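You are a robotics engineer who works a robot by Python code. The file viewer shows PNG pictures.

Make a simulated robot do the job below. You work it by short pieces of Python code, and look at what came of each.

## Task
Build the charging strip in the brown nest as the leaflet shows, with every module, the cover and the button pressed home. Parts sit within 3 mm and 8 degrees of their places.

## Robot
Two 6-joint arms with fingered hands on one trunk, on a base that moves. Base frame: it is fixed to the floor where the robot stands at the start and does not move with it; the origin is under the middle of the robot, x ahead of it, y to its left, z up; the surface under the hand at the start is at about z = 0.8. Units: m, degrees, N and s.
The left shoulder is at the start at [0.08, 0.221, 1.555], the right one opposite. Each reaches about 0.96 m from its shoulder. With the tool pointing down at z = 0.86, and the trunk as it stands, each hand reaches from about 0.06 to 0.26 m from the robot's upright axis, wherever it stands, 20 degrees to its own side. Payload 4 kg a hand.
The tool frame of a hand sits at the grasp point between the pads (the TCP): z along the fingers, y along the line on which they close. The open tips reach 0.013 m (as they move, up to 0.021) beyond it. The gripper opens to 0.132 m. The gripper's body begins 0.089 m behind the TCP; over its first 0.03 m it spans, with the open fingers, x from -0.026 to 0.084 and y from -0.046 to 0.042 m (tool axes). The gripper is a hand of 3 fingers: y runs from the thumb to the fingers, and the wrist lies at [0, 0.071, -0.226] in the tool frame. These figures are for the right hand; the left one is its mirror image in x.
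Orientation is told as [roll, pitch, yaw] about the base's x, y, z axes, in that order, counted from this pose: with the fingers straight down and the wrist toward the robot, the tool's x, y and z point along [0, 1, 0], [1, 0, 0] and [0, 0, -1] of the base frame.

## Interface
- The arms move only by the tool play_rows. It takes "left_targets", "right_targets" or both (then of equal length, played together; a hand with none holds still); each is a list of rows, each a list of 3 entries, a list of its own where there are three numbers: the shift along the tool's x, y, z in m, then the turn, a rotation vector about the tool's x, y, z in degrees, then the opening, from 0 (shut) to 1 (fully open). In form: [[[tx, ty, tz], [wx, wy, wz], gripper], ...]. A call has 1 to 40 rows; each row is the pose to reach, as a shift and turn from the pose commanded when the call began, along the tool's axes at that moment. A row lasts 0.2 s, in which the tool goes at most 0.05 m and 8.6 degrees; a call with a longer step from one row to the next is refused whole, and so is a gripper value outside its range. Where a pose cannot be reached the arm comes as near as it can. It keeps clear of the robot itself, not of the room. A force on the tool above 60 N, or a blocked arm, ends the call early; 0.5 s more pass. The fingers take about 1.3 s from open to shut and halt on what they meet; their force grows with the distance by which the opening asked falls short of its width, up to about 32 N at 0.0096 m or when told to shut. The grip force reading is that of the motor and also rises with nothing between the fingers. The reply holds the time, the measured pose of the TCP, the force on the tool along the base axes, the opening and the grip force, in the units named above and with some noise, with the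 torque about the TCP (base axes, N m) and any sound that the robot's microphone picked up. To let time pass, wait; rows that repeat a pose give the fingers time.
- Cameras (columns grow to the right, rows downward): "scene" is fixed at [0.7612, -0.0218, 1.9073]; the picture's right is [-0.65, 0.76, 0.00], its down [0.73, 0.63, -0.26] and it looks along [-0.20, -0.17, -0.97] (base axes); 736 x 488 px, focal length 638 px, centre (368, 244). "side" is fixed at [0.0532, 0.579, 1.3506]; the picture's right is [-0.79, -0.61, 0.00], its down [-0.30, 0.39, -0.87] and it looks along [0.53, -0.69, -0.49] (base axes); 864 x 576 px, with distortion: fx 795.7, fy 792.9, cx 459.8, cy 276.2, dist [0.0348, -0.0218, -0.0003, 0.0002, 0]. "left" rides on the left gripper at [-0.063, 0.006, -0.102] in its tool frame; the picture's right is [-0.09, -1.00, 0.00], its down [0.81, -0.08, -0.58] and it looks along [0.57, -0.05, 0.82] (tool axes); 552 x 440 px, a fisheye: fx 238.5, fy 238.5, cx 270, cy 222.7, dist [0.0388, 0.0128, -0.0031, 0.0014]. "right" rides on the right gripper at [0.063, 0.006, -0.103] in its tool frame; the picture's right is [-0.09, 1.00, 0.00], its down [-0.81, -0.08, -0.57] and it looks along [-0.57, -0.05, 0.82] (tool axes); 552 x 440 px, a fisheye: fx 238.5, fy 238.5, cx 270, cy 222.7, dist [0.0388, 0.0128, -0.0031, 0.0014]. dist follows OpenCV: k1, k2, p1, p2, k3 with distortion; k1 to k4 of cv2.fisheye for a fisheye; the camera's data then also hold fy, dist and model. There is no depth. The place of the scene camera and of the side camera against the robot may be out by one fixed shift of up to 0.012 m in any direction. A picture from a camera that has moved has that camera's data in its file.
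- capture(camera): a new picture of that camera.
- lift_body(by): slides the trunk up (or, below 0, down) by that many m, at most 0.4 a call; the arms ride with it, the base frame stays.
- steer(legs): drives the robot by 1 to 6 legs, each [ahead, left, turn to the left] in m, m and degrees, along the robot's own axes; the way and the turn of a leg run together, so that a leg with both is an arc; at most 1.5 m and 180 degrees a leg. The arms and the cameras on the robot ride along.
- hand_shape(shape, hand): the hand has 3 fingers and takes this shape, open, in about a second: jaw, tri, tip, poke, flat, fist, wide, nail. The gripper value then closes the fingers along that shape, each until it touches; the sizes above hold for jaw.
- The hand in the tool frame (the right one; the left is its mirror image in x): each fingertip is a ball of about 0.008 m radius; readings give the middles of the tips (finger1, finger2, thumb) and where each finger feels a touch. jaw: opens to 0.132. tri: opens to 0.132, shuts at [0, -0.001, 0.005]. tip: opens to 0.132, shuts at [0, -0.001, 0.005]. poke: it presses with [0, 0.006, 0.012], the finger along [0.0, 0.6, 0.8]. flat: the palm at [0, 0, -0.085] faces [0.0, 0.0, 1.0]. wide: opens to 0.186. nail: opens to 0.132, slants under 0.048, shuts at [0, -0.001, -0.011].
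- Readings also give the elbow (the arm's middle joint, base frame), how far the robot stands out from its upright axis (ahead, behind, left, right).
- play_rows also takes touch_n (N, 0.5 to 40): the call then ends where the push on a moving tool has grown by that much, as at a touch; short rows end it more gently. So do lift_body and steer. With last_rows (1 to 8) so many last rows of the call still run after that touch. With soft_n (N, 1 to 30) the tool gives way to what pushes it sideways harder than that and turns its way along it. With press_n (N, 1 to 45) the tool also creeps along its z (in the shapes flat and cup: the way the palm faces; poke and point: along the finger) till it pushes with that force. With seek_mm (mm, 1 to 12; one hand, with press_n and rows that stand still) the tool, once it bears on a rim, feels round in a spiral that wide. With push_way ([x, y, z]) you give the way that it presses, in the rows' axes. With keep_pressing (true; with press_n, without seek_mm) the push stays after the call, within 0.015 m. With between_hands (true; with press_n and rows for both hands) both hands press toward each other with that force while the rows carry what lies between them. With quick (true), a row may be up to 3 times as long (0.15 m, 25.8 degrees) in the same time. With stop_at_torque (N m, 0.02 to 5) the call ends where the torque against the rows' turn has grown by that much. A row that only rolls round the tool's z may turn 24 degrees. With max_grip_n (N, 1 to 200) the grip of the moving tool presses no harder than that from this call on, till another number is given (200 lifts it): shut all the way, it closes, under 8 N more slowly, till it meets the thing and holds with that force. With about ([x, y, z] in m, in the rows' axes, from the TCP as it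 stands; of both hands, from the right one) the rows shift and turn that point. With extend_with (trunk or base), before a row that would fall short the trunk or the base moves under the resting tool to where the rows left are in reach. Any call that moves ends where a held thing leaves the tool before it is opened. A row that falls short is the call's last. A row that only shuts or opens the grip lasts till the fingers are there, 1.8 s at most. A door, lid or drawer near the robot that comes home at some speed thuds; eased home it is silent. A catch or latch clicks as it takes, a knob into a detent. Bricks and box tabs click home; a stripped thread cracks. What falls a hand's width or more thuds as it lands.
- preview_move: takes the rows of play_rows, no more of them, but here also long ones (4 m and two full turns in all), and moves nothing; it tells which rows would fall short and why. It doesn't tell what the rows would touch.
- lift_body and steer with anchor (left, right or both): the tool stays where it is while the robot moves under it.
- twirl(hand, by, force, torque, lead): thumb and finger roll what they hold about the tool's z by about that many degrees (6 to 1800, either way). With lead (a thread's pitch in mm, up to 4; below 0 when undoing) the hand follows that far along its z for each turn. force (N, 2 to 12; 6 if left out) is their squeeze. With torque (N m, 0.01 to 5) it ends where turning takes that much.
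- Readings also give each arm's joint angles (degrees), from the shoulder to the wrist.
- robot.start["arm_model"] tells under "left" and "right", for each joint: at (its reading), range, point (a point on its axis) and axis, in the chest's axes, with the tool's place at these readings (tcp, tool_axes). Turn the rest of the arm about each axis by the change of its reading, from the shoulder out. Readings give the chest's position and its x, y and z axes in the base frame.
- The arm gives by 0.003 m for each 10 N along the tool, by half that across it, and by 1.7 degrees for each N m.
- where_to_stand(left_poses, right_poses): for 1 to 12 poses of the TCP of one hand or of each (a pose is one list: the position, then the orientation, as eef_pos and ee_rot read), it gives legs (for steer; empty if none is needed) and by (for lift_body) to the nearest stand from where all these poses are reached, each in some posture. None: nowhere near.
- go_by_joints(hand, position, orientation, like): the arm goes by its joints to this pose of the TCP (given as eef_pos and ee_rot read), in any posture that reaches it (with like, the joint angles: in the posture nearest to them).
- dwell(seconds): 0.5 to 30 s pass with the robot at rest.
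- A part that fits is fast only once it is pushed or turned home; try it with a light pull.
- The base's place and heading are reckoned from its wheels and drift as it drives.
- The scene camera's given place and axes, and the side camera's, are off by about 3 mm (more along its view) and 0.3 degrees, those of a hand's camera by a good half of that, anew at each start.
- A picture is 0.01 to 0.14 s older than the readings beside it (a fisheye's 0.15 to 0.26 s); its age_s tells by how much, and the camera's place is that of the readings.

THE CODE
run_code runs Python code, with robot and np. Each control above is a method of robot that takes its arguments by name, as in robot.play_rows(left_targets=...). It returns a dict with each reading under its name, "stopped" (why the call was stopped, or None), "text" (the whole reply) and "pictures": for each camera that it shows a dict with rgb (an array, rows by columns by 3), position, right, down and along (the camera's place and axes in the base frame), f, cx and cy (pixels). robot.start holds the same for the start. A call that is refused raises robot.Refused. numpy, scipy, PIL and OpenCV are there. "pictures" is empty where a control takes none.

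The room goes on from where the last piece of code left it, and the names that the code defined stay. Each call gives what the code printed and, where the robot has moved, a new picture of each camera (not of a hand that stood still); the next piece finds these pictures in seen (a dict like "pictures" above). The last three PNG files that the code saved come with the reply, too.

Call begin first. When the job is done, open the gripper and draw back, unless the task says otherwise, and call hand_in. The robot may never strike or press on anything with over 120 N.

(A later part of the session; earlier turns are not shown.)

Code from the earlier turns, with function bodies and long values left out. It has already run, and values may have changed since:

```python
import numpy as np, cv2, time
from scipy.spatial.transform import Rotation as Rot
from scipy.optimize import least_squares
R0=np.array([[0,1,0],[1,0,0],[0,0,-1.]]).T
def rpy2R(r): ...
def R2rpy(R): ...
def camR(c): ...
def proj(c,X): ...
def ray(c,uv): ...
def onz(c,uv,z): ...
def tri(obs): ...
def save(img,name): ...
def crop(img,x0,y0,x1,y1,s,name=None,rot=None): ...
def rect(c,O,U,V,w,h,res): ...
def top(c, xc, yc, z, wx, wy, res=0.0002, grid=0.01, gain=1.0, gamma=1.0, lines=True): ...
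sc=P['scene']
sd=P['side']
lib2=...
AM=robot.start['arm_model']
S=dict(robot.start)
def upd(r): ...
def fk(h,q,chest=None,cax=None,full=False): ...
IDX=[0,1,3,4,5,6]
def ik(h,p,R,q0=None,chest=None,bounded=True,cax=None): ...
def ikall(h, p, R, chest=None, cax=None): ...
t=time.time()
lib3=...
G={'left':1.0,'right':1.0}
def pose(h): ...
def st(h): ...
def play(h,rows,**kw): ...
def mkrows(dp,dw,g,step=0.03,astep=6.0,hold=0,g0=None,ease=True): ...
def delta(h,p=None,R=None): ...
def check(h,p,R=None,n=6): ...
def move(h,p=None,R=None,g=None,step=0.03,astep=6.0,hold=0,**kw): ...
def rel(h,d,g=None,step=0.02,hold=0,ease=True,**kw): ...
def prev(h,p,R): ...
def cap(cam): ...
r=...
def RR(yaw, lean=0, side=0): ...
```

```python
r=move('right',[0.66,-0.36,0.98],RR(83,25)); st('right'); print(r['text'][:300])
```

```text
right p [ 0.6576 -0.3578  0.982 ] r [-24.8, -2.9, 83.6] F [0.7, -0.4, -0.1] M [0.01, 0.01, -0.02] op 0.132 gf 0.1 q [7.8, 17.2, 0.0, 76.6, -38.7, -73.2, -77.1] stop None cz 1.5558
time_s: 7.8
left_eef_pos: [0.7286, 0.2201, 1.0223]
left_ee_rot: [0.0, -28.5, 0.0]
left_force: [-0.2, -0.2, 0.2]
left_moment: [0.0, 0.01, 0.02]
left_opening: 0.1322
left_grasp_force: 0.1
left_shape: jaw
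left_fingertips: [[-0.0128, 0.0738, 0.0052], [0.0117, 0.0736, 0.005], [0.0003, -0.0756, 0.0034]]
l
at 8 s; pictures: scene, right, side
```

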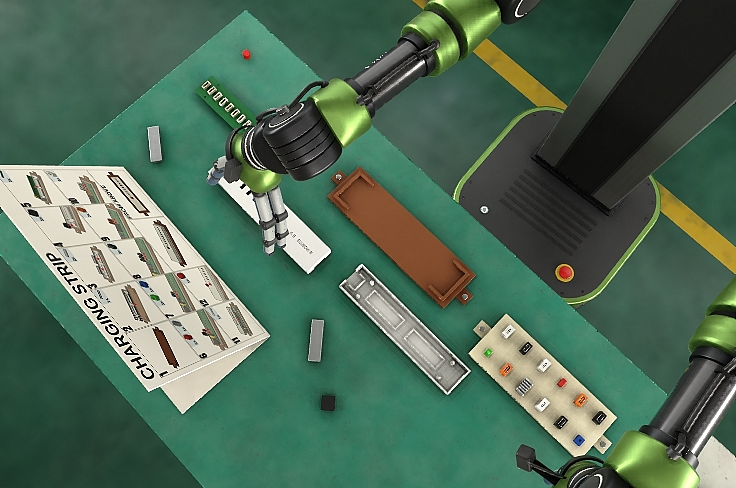

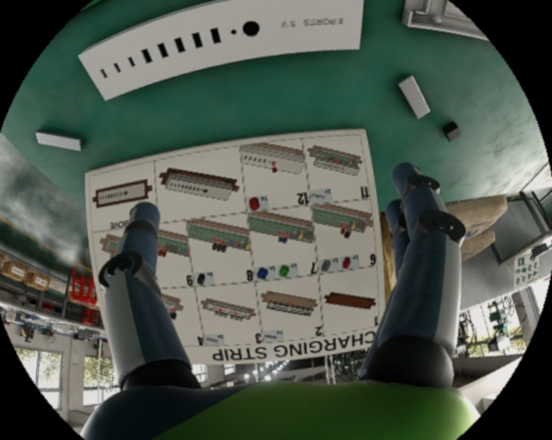

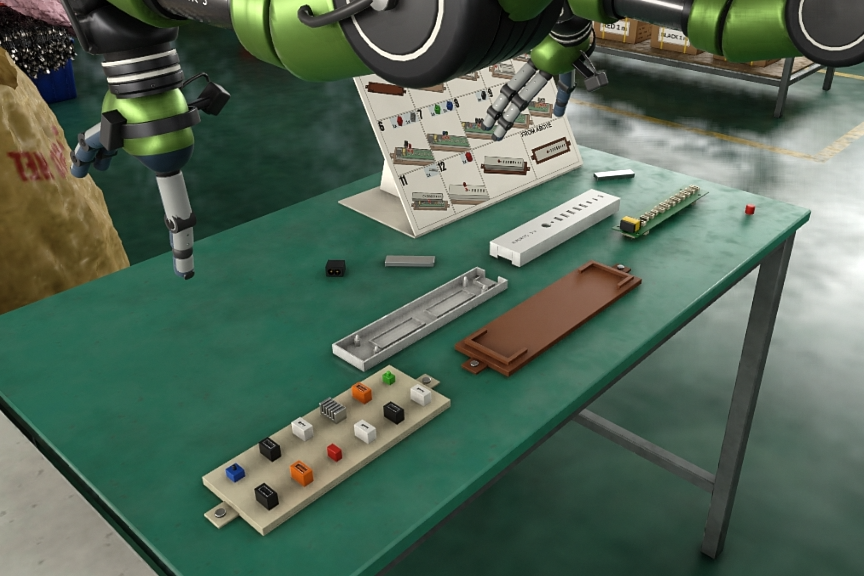

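```python
rc=seen['right']; sc=seen['scene']; sd=seen['side']
print({k:v for k,v in rc.items() if k!='rgb'})
print(tri([(sc,(270,336)),(rc,(366,128))]))
print(tri([(sc,(123,167)),(rc,(85,172))]))
print(tri([(sc,(328,402)),(rc,(452,131))]))
BL=np.array([0.7709,-0.2349,0.809]); BR=np.array([0.7208,-0.6515,0.809])
U=(BR-BL)/np.linalg.norm(BR-BL)
# top-left corner: on scene ray, with (TL-BL).U=0
d=ray(sc,(148,391)); o=sc['position']; s=((BL-o)@U)/(d@U); TL=o+s*d; print(TL,np.linalg.norm(TL-BL), np.linalg.norm(BR-BL))
V=(BL-TL)/np.linalg.norm(BL-TL); N=np.cross(V,U); print(U,V,N)
save(rect(rc,TL,U,V,0.42,0.3,0.0003),'a.png')
save(rect(sc,TL,U,V,0.42,0.3,0.0003),'b.png')
```

```text
{'position': array([ 0.5584, -0.3448,  1.05  ]), 'right': array([0.1941, 0.9768, 0.0894]), 'down': array([ 0.4812, -0.1743,  0.8591]), 'along': array([ 0.8548, -0.1238, -0.5039]), 'f': 238.5, 'cx': 270.0, 'cy': 222.7, 'fy': 238.5, 'dist': array([ 0.0388,  0.0128, -0.0031,  0.0014]), 'model': 'fisheye', 'age_s': 0.225}
(array([ 0.7704, -0.2341,  0.8071]), [array([0.8, 0.1]), array([-0.8,  0.7])])
(array([ 0.7212, -0.6531,  0.8041]), [array([0.2, 1.1]), array([-1.2,  0.1])])
(array([ 0.7884, -0.0858,  0.8118]), [array([ 0.2, -0. ]), array([-0.2,  0.2])])
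[ 0.9206 -0.2529  1.0774] 0.3078857718659948 0.4196016801682281
[-0.1194 -0.9928  0.    ] [-0.4864  0.0585 -0.8718] [-0.8656  0.1041  0.4899]
at 8 s; pictures: a.png, b.png
```

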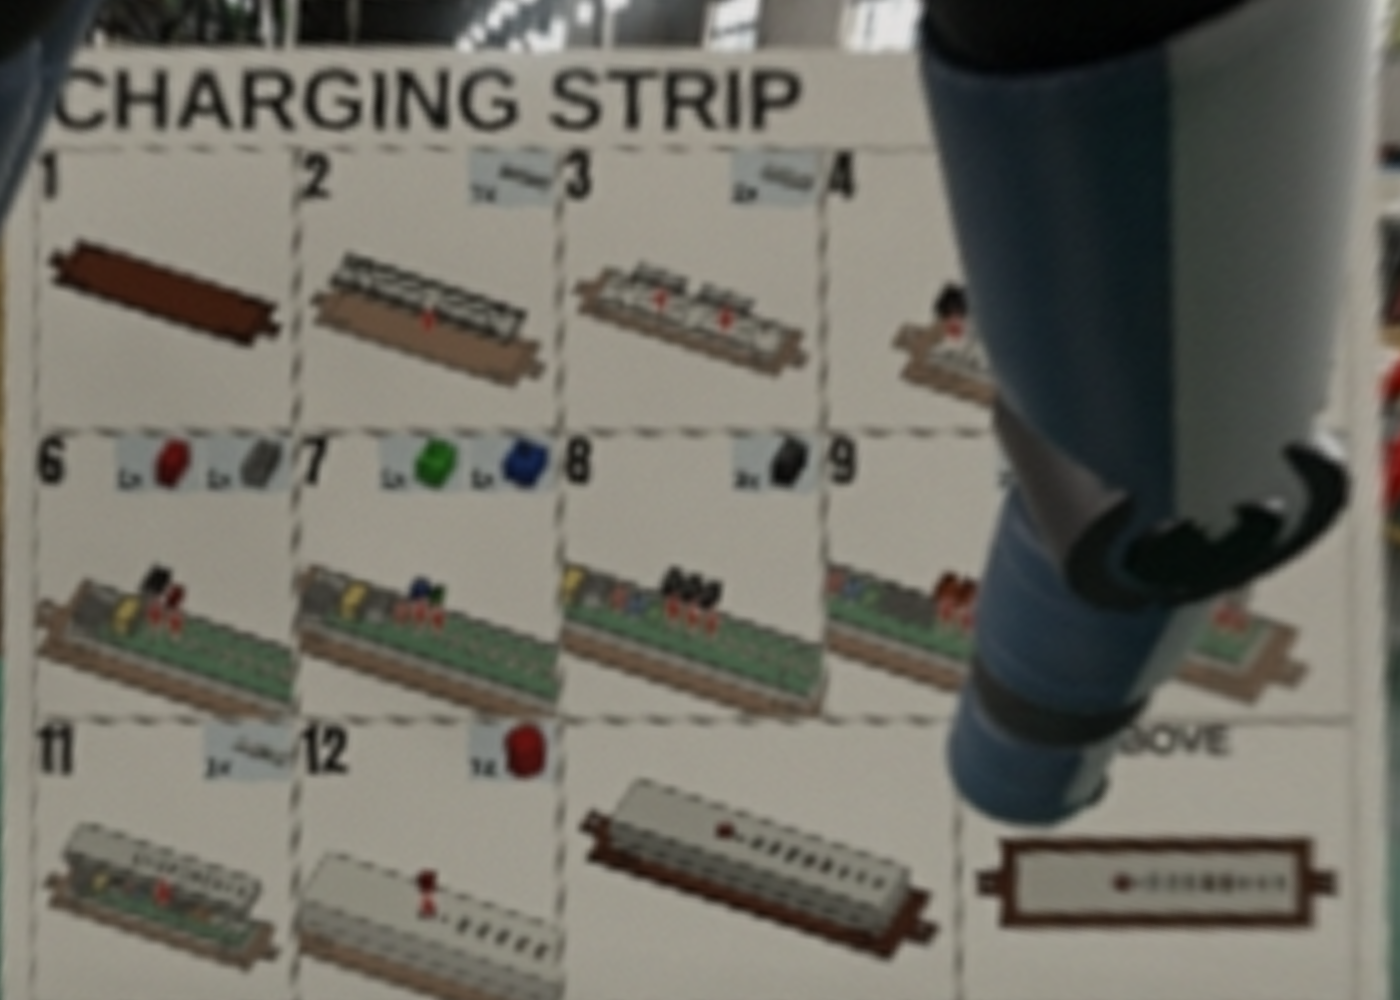

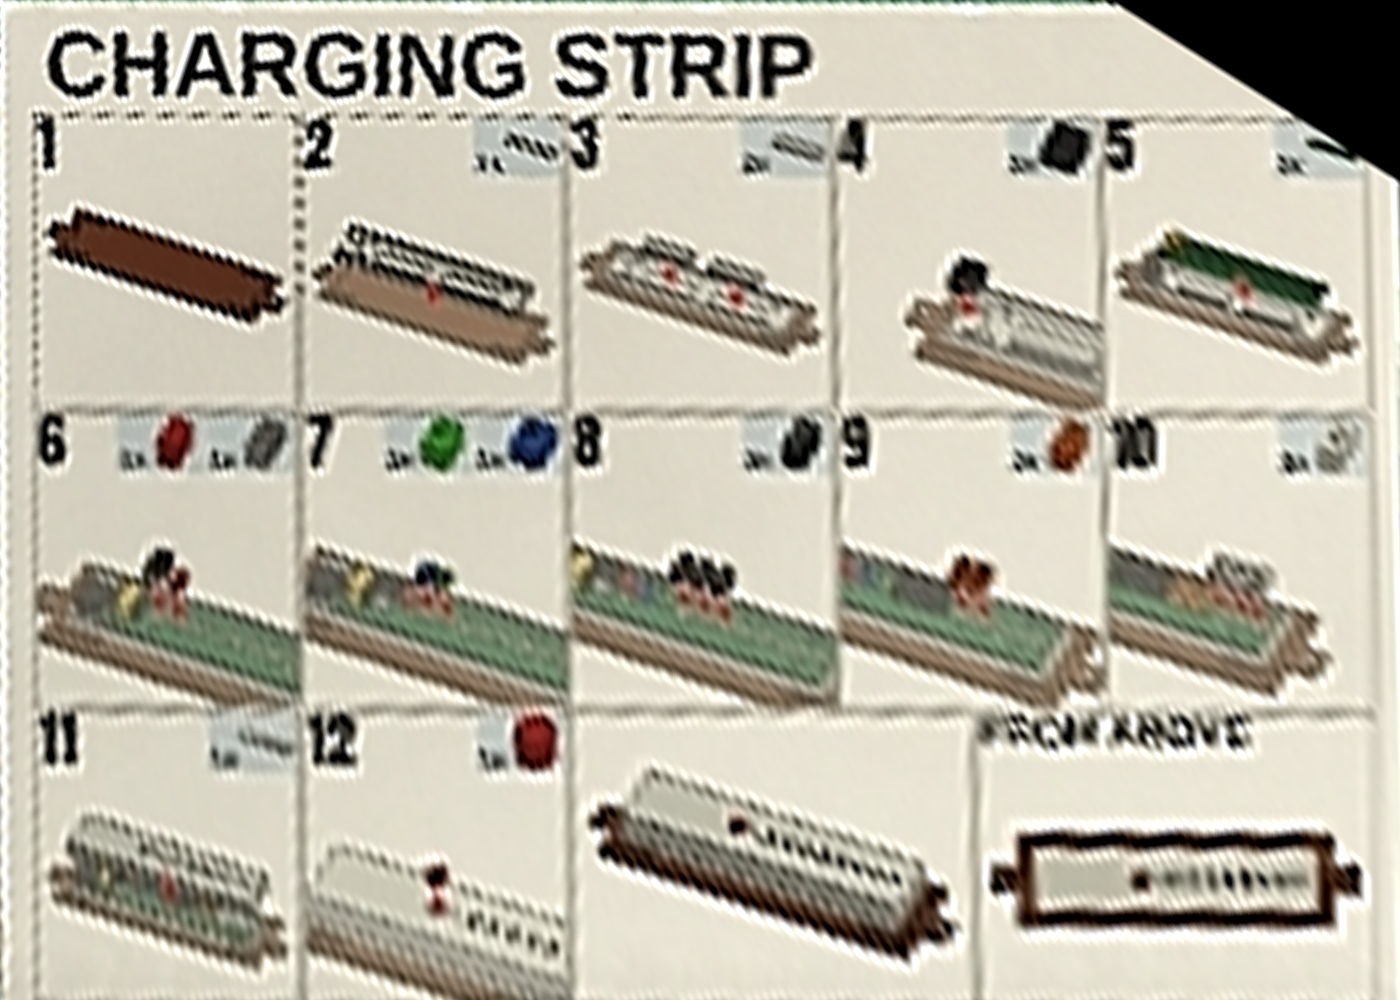

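```python
move('left',[0.70,0.30,1.10],RR(0,40)); st('left')
upd(robot.lift_body(by=-0.10,anchor='right')); st('right'); st('left')
CAMT={'right':np.array([0.063,0.006,-0.103]),'left':np.array([-0.063,0.006,-0.102])}
zt=-N; yt=-U; xt=np.cross(yt,zt); RL=np.array([xt,yt,zt]).T; print(R2rpy(RL))
def lpose(u,v,d=0.15): return TL+U*u+V*v+N*d-RL@CAMT['right']
for u,v in [(0.09,0.09),(0.21,0.09),(0.33,0.09),(0.33,0.18),(0.21,0.18),(0.09,0.18),(0.09,0.25),(0.21,0.25),(0.33,0.25)]:
    p=lpose(u,v); print(p,ik('right',p,RL))
print(prev('right',lpose(0.09,0.09,0.19),RL))
```

```text
left p [0.6984 0.302  1.1034] r [0.2, -40.0, -0.2] F [-0.4, 0.4, 0.6] M [0.01, -0.02, 0.04] op 0.1322 gf 0.1 q [8.7, 25.9, 0.0, 85.4, -0.1, -111.1, -8.9] stop None cz 1.5558
right p [ 0.6573 -0.3583  0.982 ] r [-24.8, -2.9, 83.7] F [0.4, -0.5, 0.0] M [-0.02, 0.02, -0.02] op 0.132 gf 0.1 q [7.9, 18.8, 0.0, 91.1, -36.8, -85.8, -87.1] stop None cz 1.4546
left p [0.6973 0.3002 1.0024] r [0.2, -40.2, -0.1] F [-0.4, 0.0, 0.0] M [0.01, -0.01, -0.01] op 0.1322 gf 0.1 q [8.7, 25.8, 0.0, 85.6, -0.1, -111.2, -8.9] stop None cz 1.4546
[-60.668    0.      83.1426]
[ 0.8554 -0.3417  1.0769] (array([  2.6,  35. ,   0. ,  64.2, -55.8, -56.7, -48.2]), 4.362583458257401e-13)
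[ 0.841  -0.4609  1.0769] (array([ 14.2,  35.6,   0. ,  63.1, -48.7, -47.3, -56.7]), 6.039723598718192e-14)
[ 0.8267 -0.58    1.0769] (array([ 25.3,  41.3,   0. ,  53.1, -42.2, -36.4, -63.6]), 7.551763752227373e-13)
[ 0.7829 -0.5748  0.9984] (array([ 26.7,  33.5,   0. ,  53.7, -48.6, -30.3, -56. ]), 1.6520442345164237e-13)
[ 0.7973 -0.4556  0.9984] (array([ 14.8,  27.5,   0. ,  63.7, -54.3, -42.1, -48.7]), 2.9377066578951206e-13)
[ 0.8116 -0.3365  0.9984] (array([  2.2,  26.8,   0. ,  64.7, -60.5, -52.9, -40. ]), 2.809895252413153e-13)
[ 0.7776 -0.3324  0.9374] (array([  1.9,  22. ,   0. ,  62. , -66.1, -49.7, -31.1]), 2.6938214093118646e-13)
[ 0.7632 -0.4515  0.9374] (array([ 15.3,  22.7,   0. ,  60.8, -61.7, -37.6, -39.1]), 5.035254660209935e-13)
[ 0.7489 -0.5707  0.9374] (array([ 27.9,  29.3,   0. ,  50.3, -59.1, -24.8, -44.3]), 4.798475049650822e-13)
every row is in reach
right fingertips at the last pose, as now bent (base frame): [[0.828, -0.264, 1.085], [0.84, -0.265, 1.106], [0.816, -0.412, 1.096]]
at 13 s; pictures: scene, left, side
```

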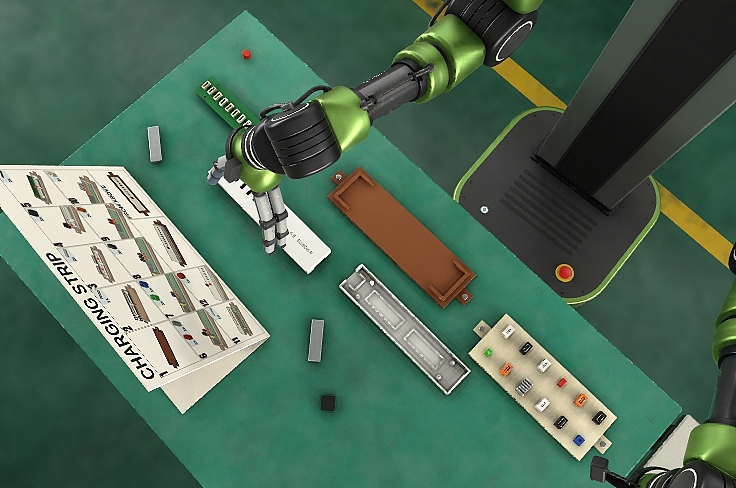

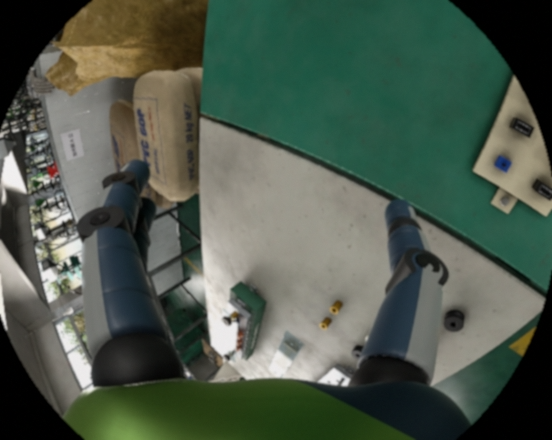

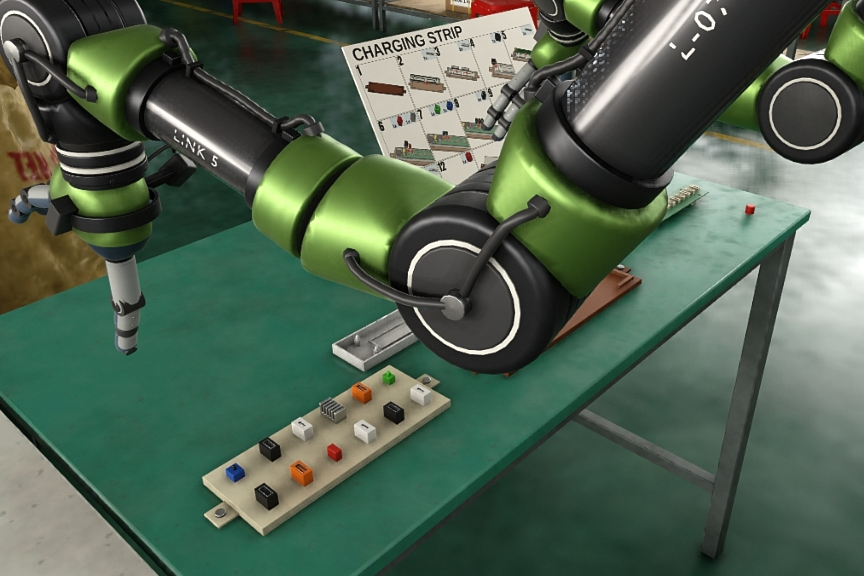

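```python
sd2=seen['side']
TL2,e=tri([(sc,(148,391)),(sd2,(341,46))]); print(TL2,e)
TL=TL2; V=BL-TL; V-=U*(V@U); print(np.linalg.norm(V)); V/=np.linalg.norm(V); N=np.cross(V,U); print(V,N)
zt=-N; yt=-U; xt=np.cross(yt,zt); RL=np.array([xt,yt,zt]).T
LP={}
move('right',lpose(0.09,0.10,0.19),RL); st('right')
for u,v in [(0.09,0.10),(0.21,0.10),(0.33,0.10)]:
    move('right',lpose(u,v,0.145),RL,hold=2); st('right')
    c=cap('right'); LP[(u,v)]=c
    save(rect(c,TL+U*(u-0.1)+V*(v-0.07),U,V,0.2,0.12,0.00014,),'l%d.png'%(u*100))
```

```text
[ 0.9215 -0.2549  1.0715] [array([-0. , -0.4]), array([-0.3,  0. ])]
0.30324012536128825
[-0.4973  0.0598 -0.8655] [-0.8593  0.1033  0.5009]
right p [ 0.8177 -0.3379  1.0839] r [-60.3, 0.1, 83.6] F [0.2, -0.1, 0.9] M [0.0, -0.02, 0.0] op 0.132 gf 0.0 q [2.6, 27.8, 0.0, 78.2, -52.2, -60.4, -54.9] stop None cz 1.4545
right p [ 0.8539 -0.3435  1.0616] r [-59.8, -0.3, 83.1] F [-0.3, -0.5, 0.1] M [0.0, -0.01, 0.01] op 0.132 gf 0.1 q [3.0, 34.2, 0.0, 64.1, -55.6, -56.2, -47.9] stop None cz 1.4545
right p [ 0.8411 -0.4647  1.0577] r [-59.8, 0.1, 82.8] F [0.6, 0.1, -0.1] M [0.04, -0.02, 0.01] op 0.132 gf 0.0 q [14.6, 35.2, 0.0, 62.0, -49.5, -46.6, -55.7] stop None cz 1.4545
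right p [ 0.827  -0.5812  1.0621] r [-59.8, 0.1, 82.7] F [0.2, 0.6, 0.0] M [0.01, -0.01, 0.04] op 0.132 gf 0.0 q [25.4, 41.1, 0.0, 52.2, -43.2, -36.0, -62.8] stop None cz 1.4542
at 21 s; pictures: scene, right, side, l9.png, l21.png, l33.png
```

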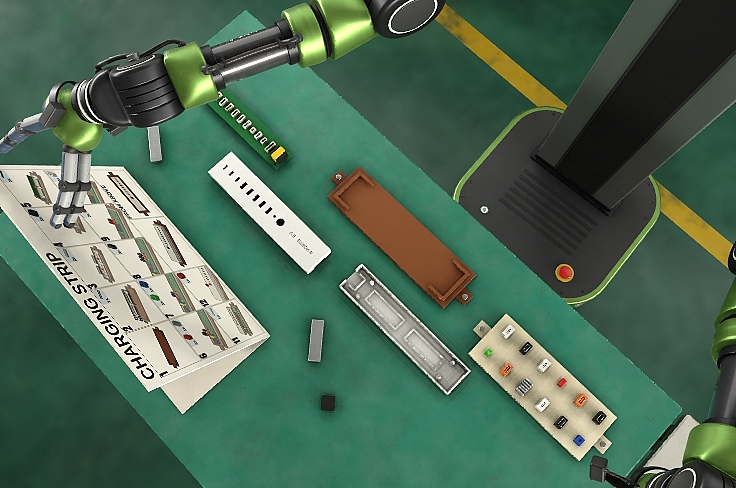

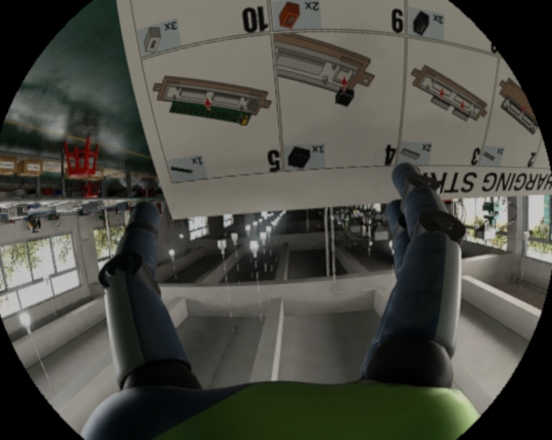

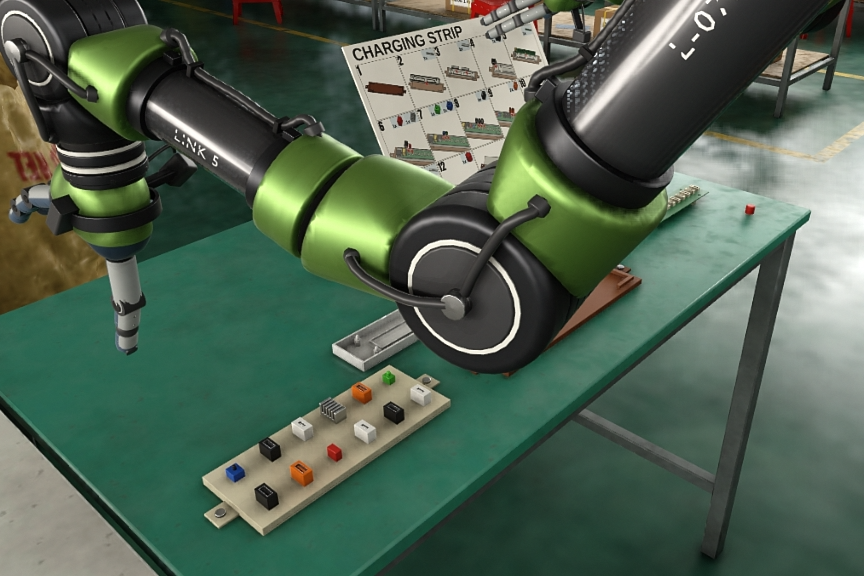

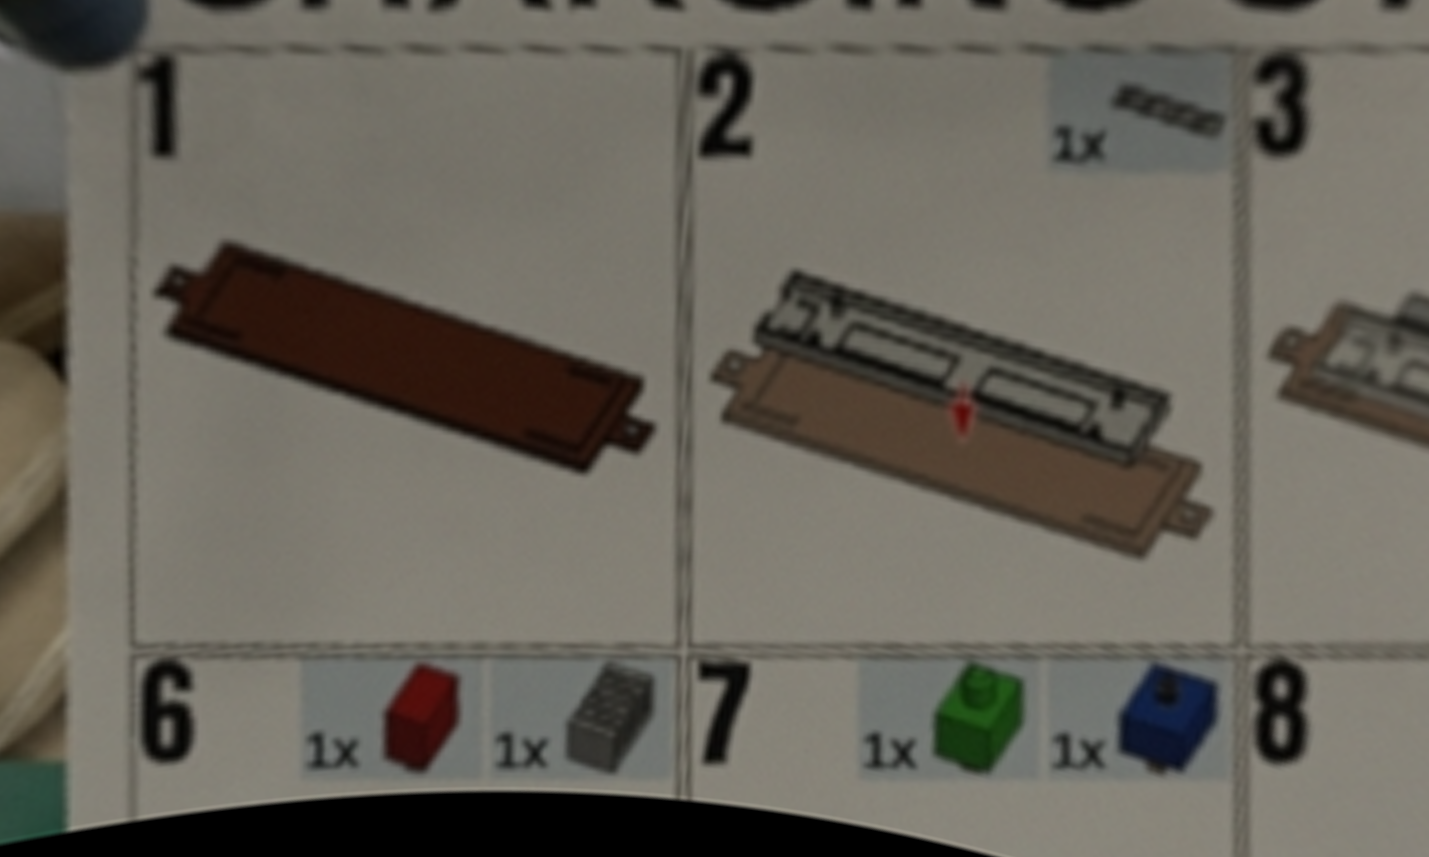

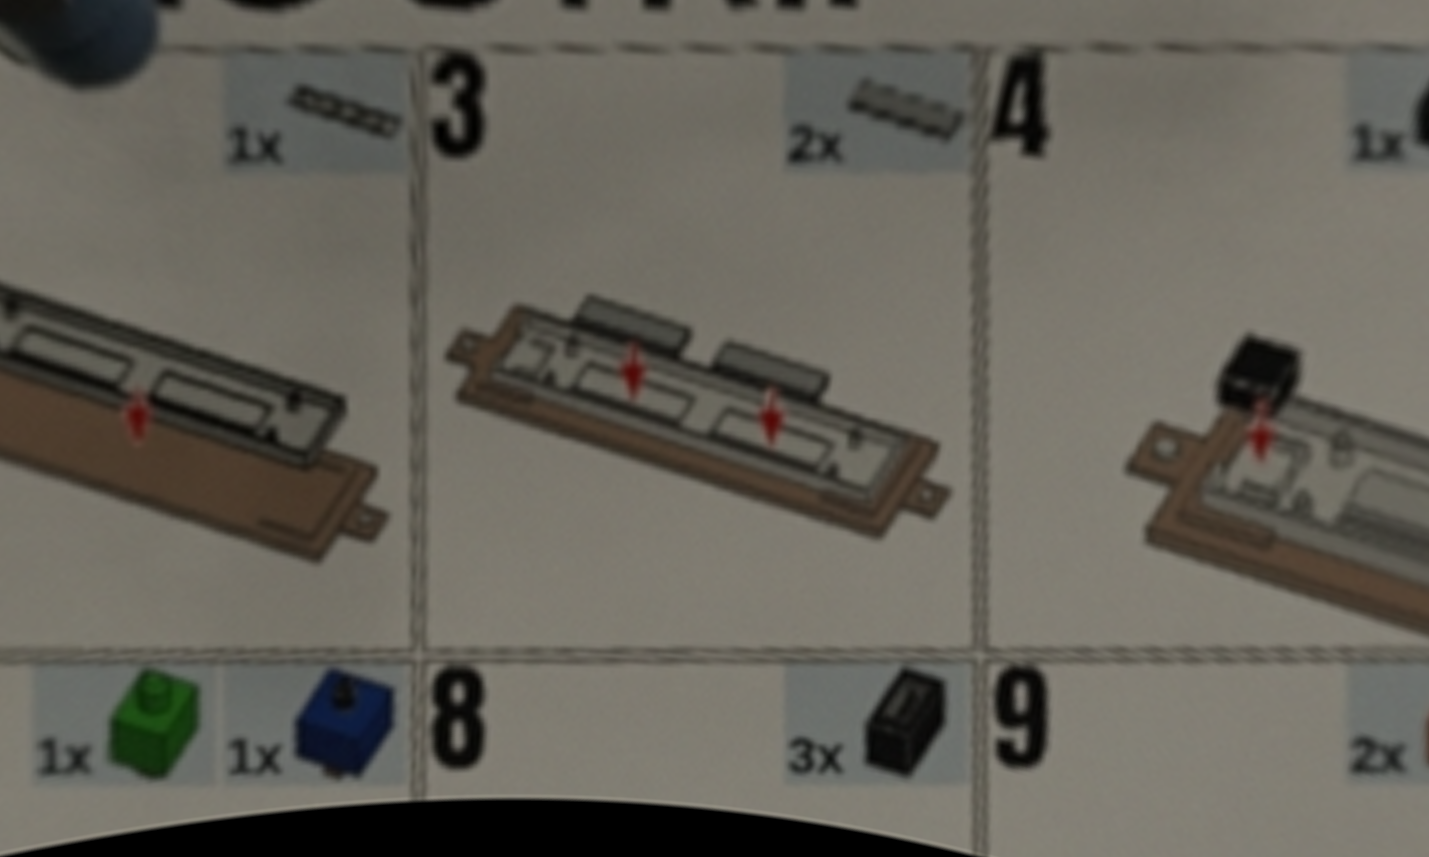

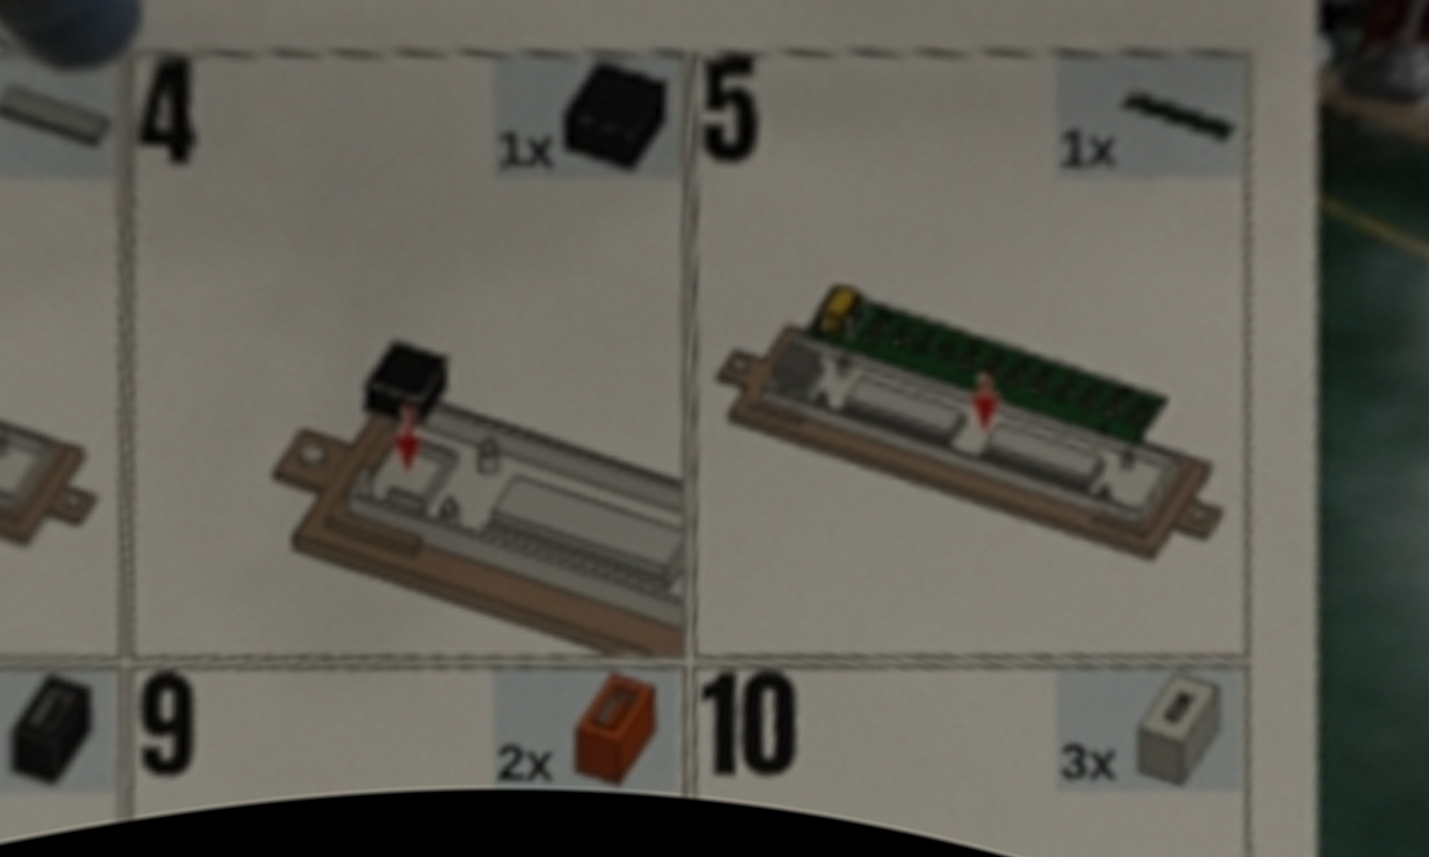

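```python
def bright(im,g=1.7): return np.clip(im.astype(float)*g,0,255)
for u,v in [(0.33,0.19),(0.21,0.19),(0.09,0.19)]:
    tp=lpose(u,v,0.142)
    move('right',tp,RL,hold=2); st('right'); print(pose('right')[0]-tp)
    c=cap('right'); LP[(u,v)]=c
    save(bright(rect(c,TL+U*(u-0.09)+V*(v-0.065),U,V,0.18,0.1,0.00012,)),'l%d.png'%(u*100))
```

```text
right p [ 0.7859 -0.577   0.9813] r [-60.5, 0.0, 83.5] F [0.1, -0.3, 0.3] M [-0.02, 0.01, 0.05] op 0.132 gf 0.0 q [27.0, 34.1, 0.0, 50.6, -51.4, -28.3, -52.8] stop None cz 1.4542
[ 0.0012 -0.0001  0.0002]
right p [ 0.7983 -0.4569  0.9806] r [-59.5, 0.1, 83.2] F [-0.2, 0.6, 0.2] M [0.0, 0.0, 0.0] op 0.132 gf 0.0 q [15.1, 27.6, 0.0, 61.7, -55.3, -41.2, -47.7] stop None cz 1.4551
[-0.0007  0.0008 -0.0005]
right p [ 0.8137 -0.3391  0.9826] r [-59.9, -0.2, 83.3] F [-0.2, 0.6, 0.2] M [0.02, 0.0, -0.02] op 0.132 gf 0.0 q [2.8, 26.7, 0.0, 63.1, -60.8, -51.7, -39.0] stop None cz 1.4551
[ 0.0004 -0.0005  0.0015]
at 27 s; pictures: scene, right, side, l33.png, l21.png, l9.png
```

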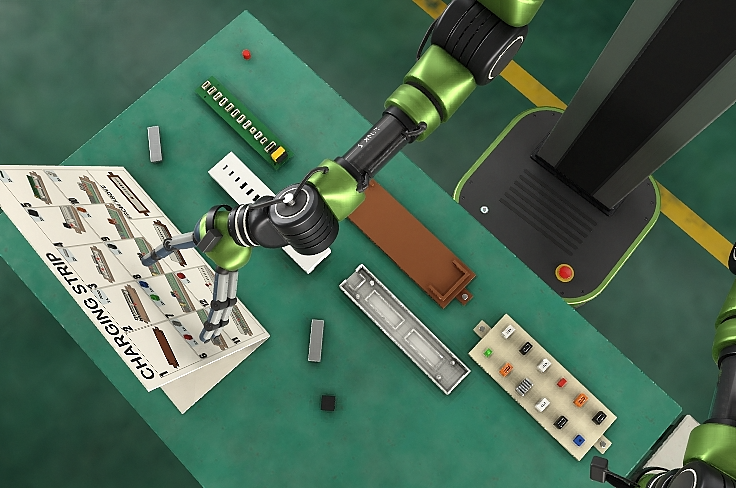

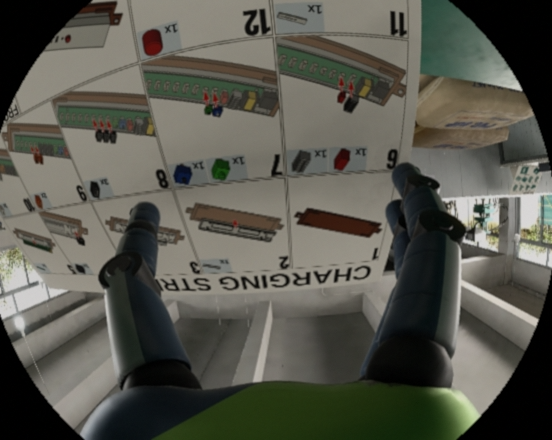

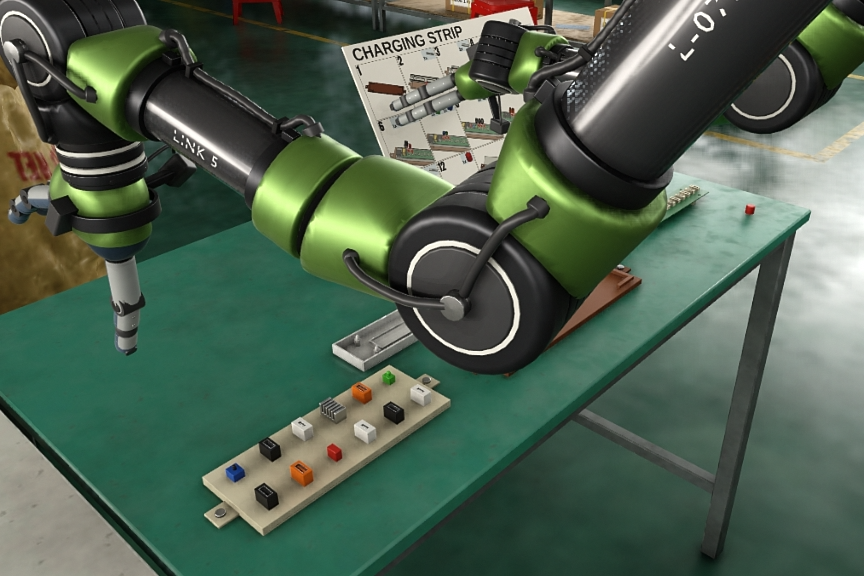

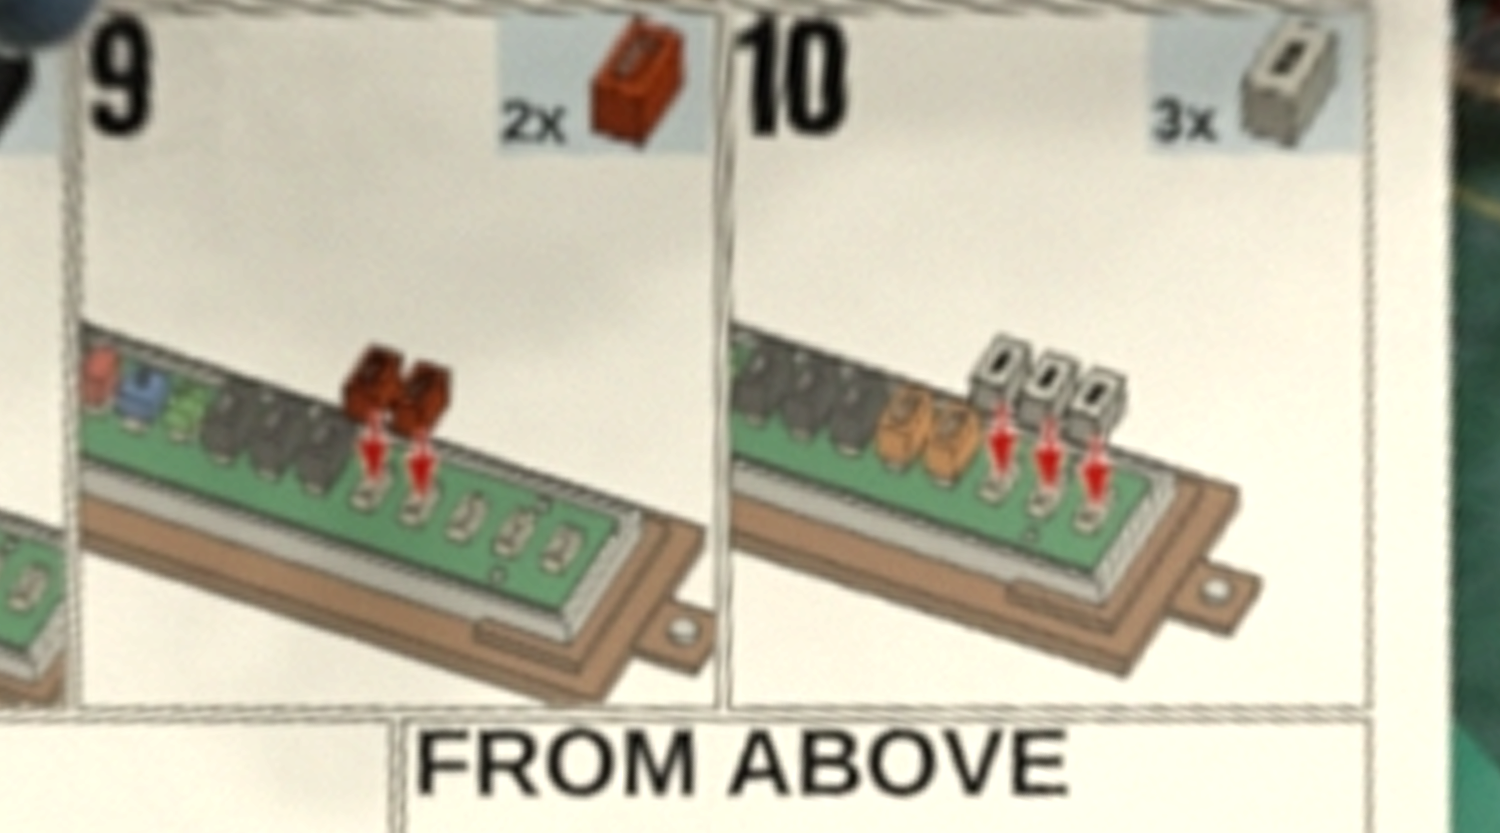

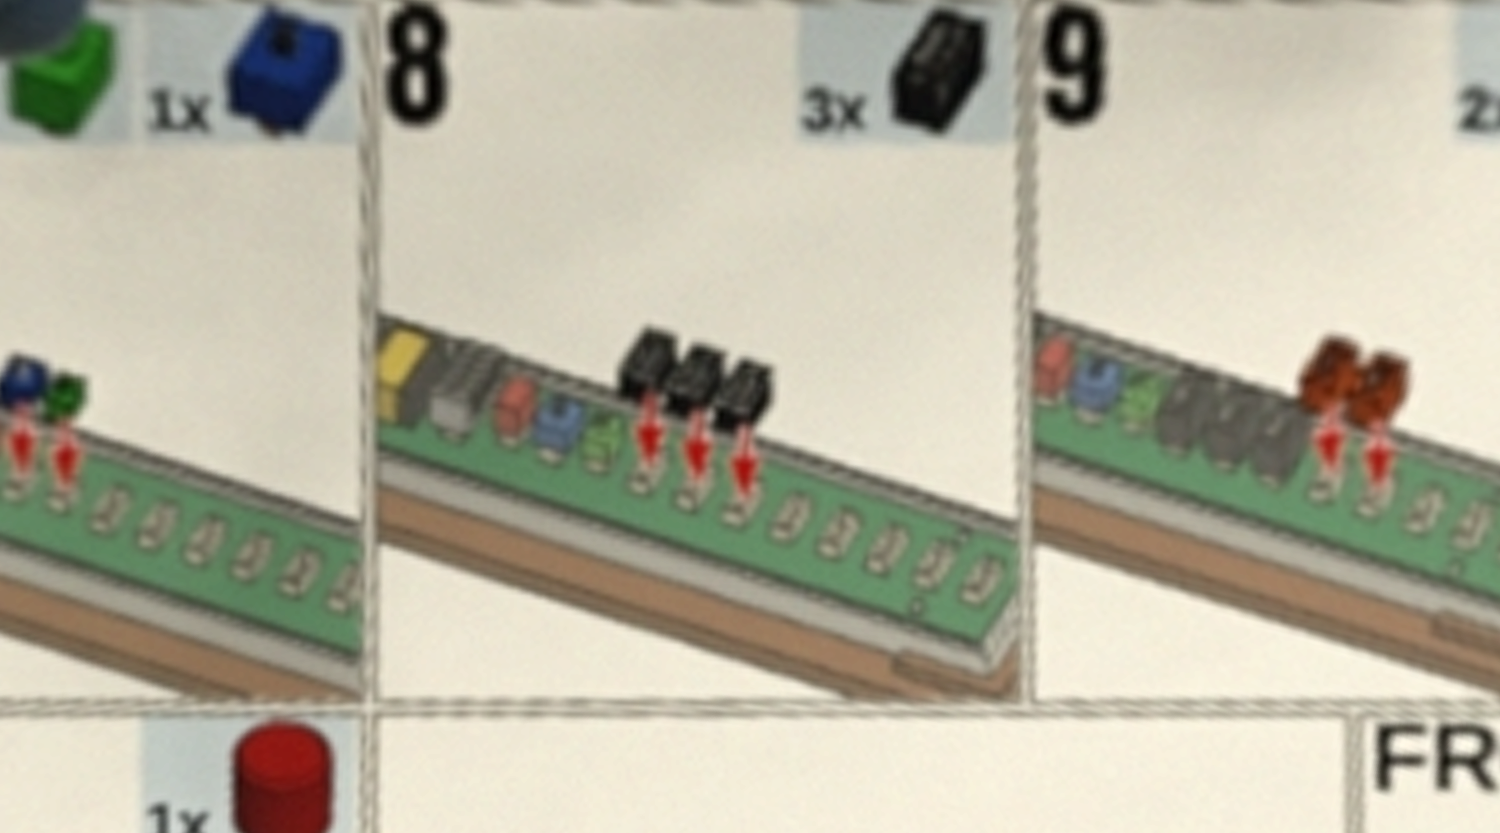

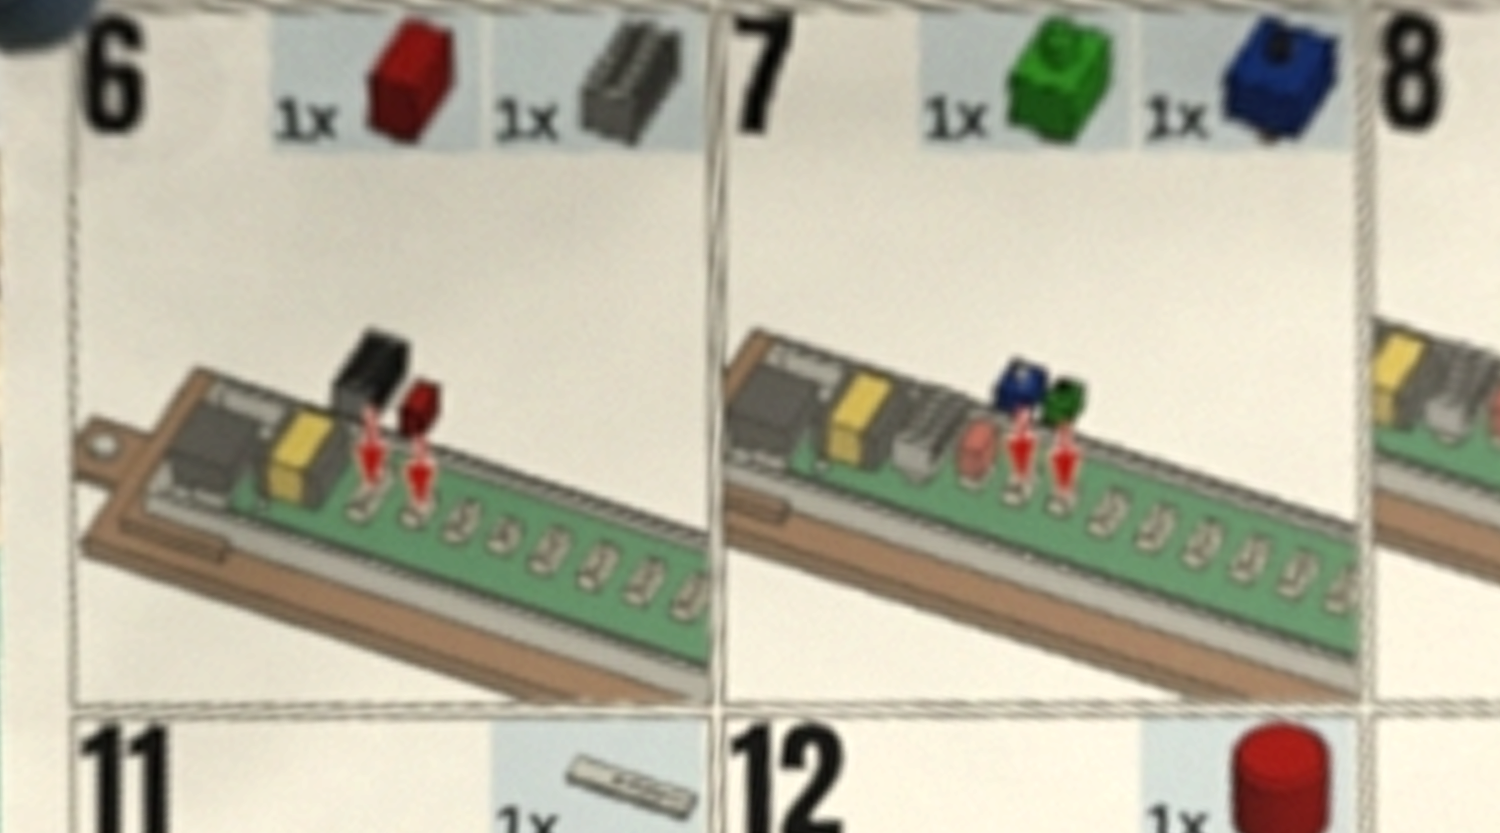

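```python
for u,v in [(0.09,0.262),(0.22,0.262),(0.34,0.262)]:
    tp=lpose(u,v,0.145)
    move('right',tp,RL,hold=2); st('right'); print(pose('right')[0]-tp)
    c=cap('right'); LP[(u,v)]=c
    save(bright(rect(c,TL+U*(u-0.09)+V*(v-0.055),U,V,0.18,0.1,0.00012,),1.3),'l%d.png'%(u*100))
```

```text
right p [ 0.7741 -0.3343  0.9193] r [-60.2, 0.0, 83.3] F [-0.1, -0.3, 0.2] M [-0.01, 0.0, 0.01] op 0.132 gf 0.0 q [2.4, 21.4, 0.0, 60.5, -67.5, -48.5, -29.2] stop None cz 1.4551
[-0.0009 -0.0003 -0.001 ]
right p [ 0.7614 -0.4635  0.9196] r [-60.2, 0.1, 83.0] F [0.6, -0.2, -0.1] M [-0.01, 0.0, -0.05] op 0.132 gf 0.1 q [16.8, 22.8, 0.0, 58.6, -63.5, -35.7, -37.2] stop None cz 1.4551
[ 0.002  -0.0004 -0.0007]
right p [ 0.7433 -0.5835  0.9212] r [-59.6, -0.1, 83.0] F [-0.4, 0.4, 0.0] M [0.03, -0.02, 0.01] op 0.132 gf 0.0 q [29.4, 29.8, 0.0, 47.7, -60.7, -23.0, -43.1] stop None cz 1.4551
[-0.0018 -0.0013  0.0009]
at 33 s; pictures: scene, right, side, l9.png, l22.png, l34.png
```

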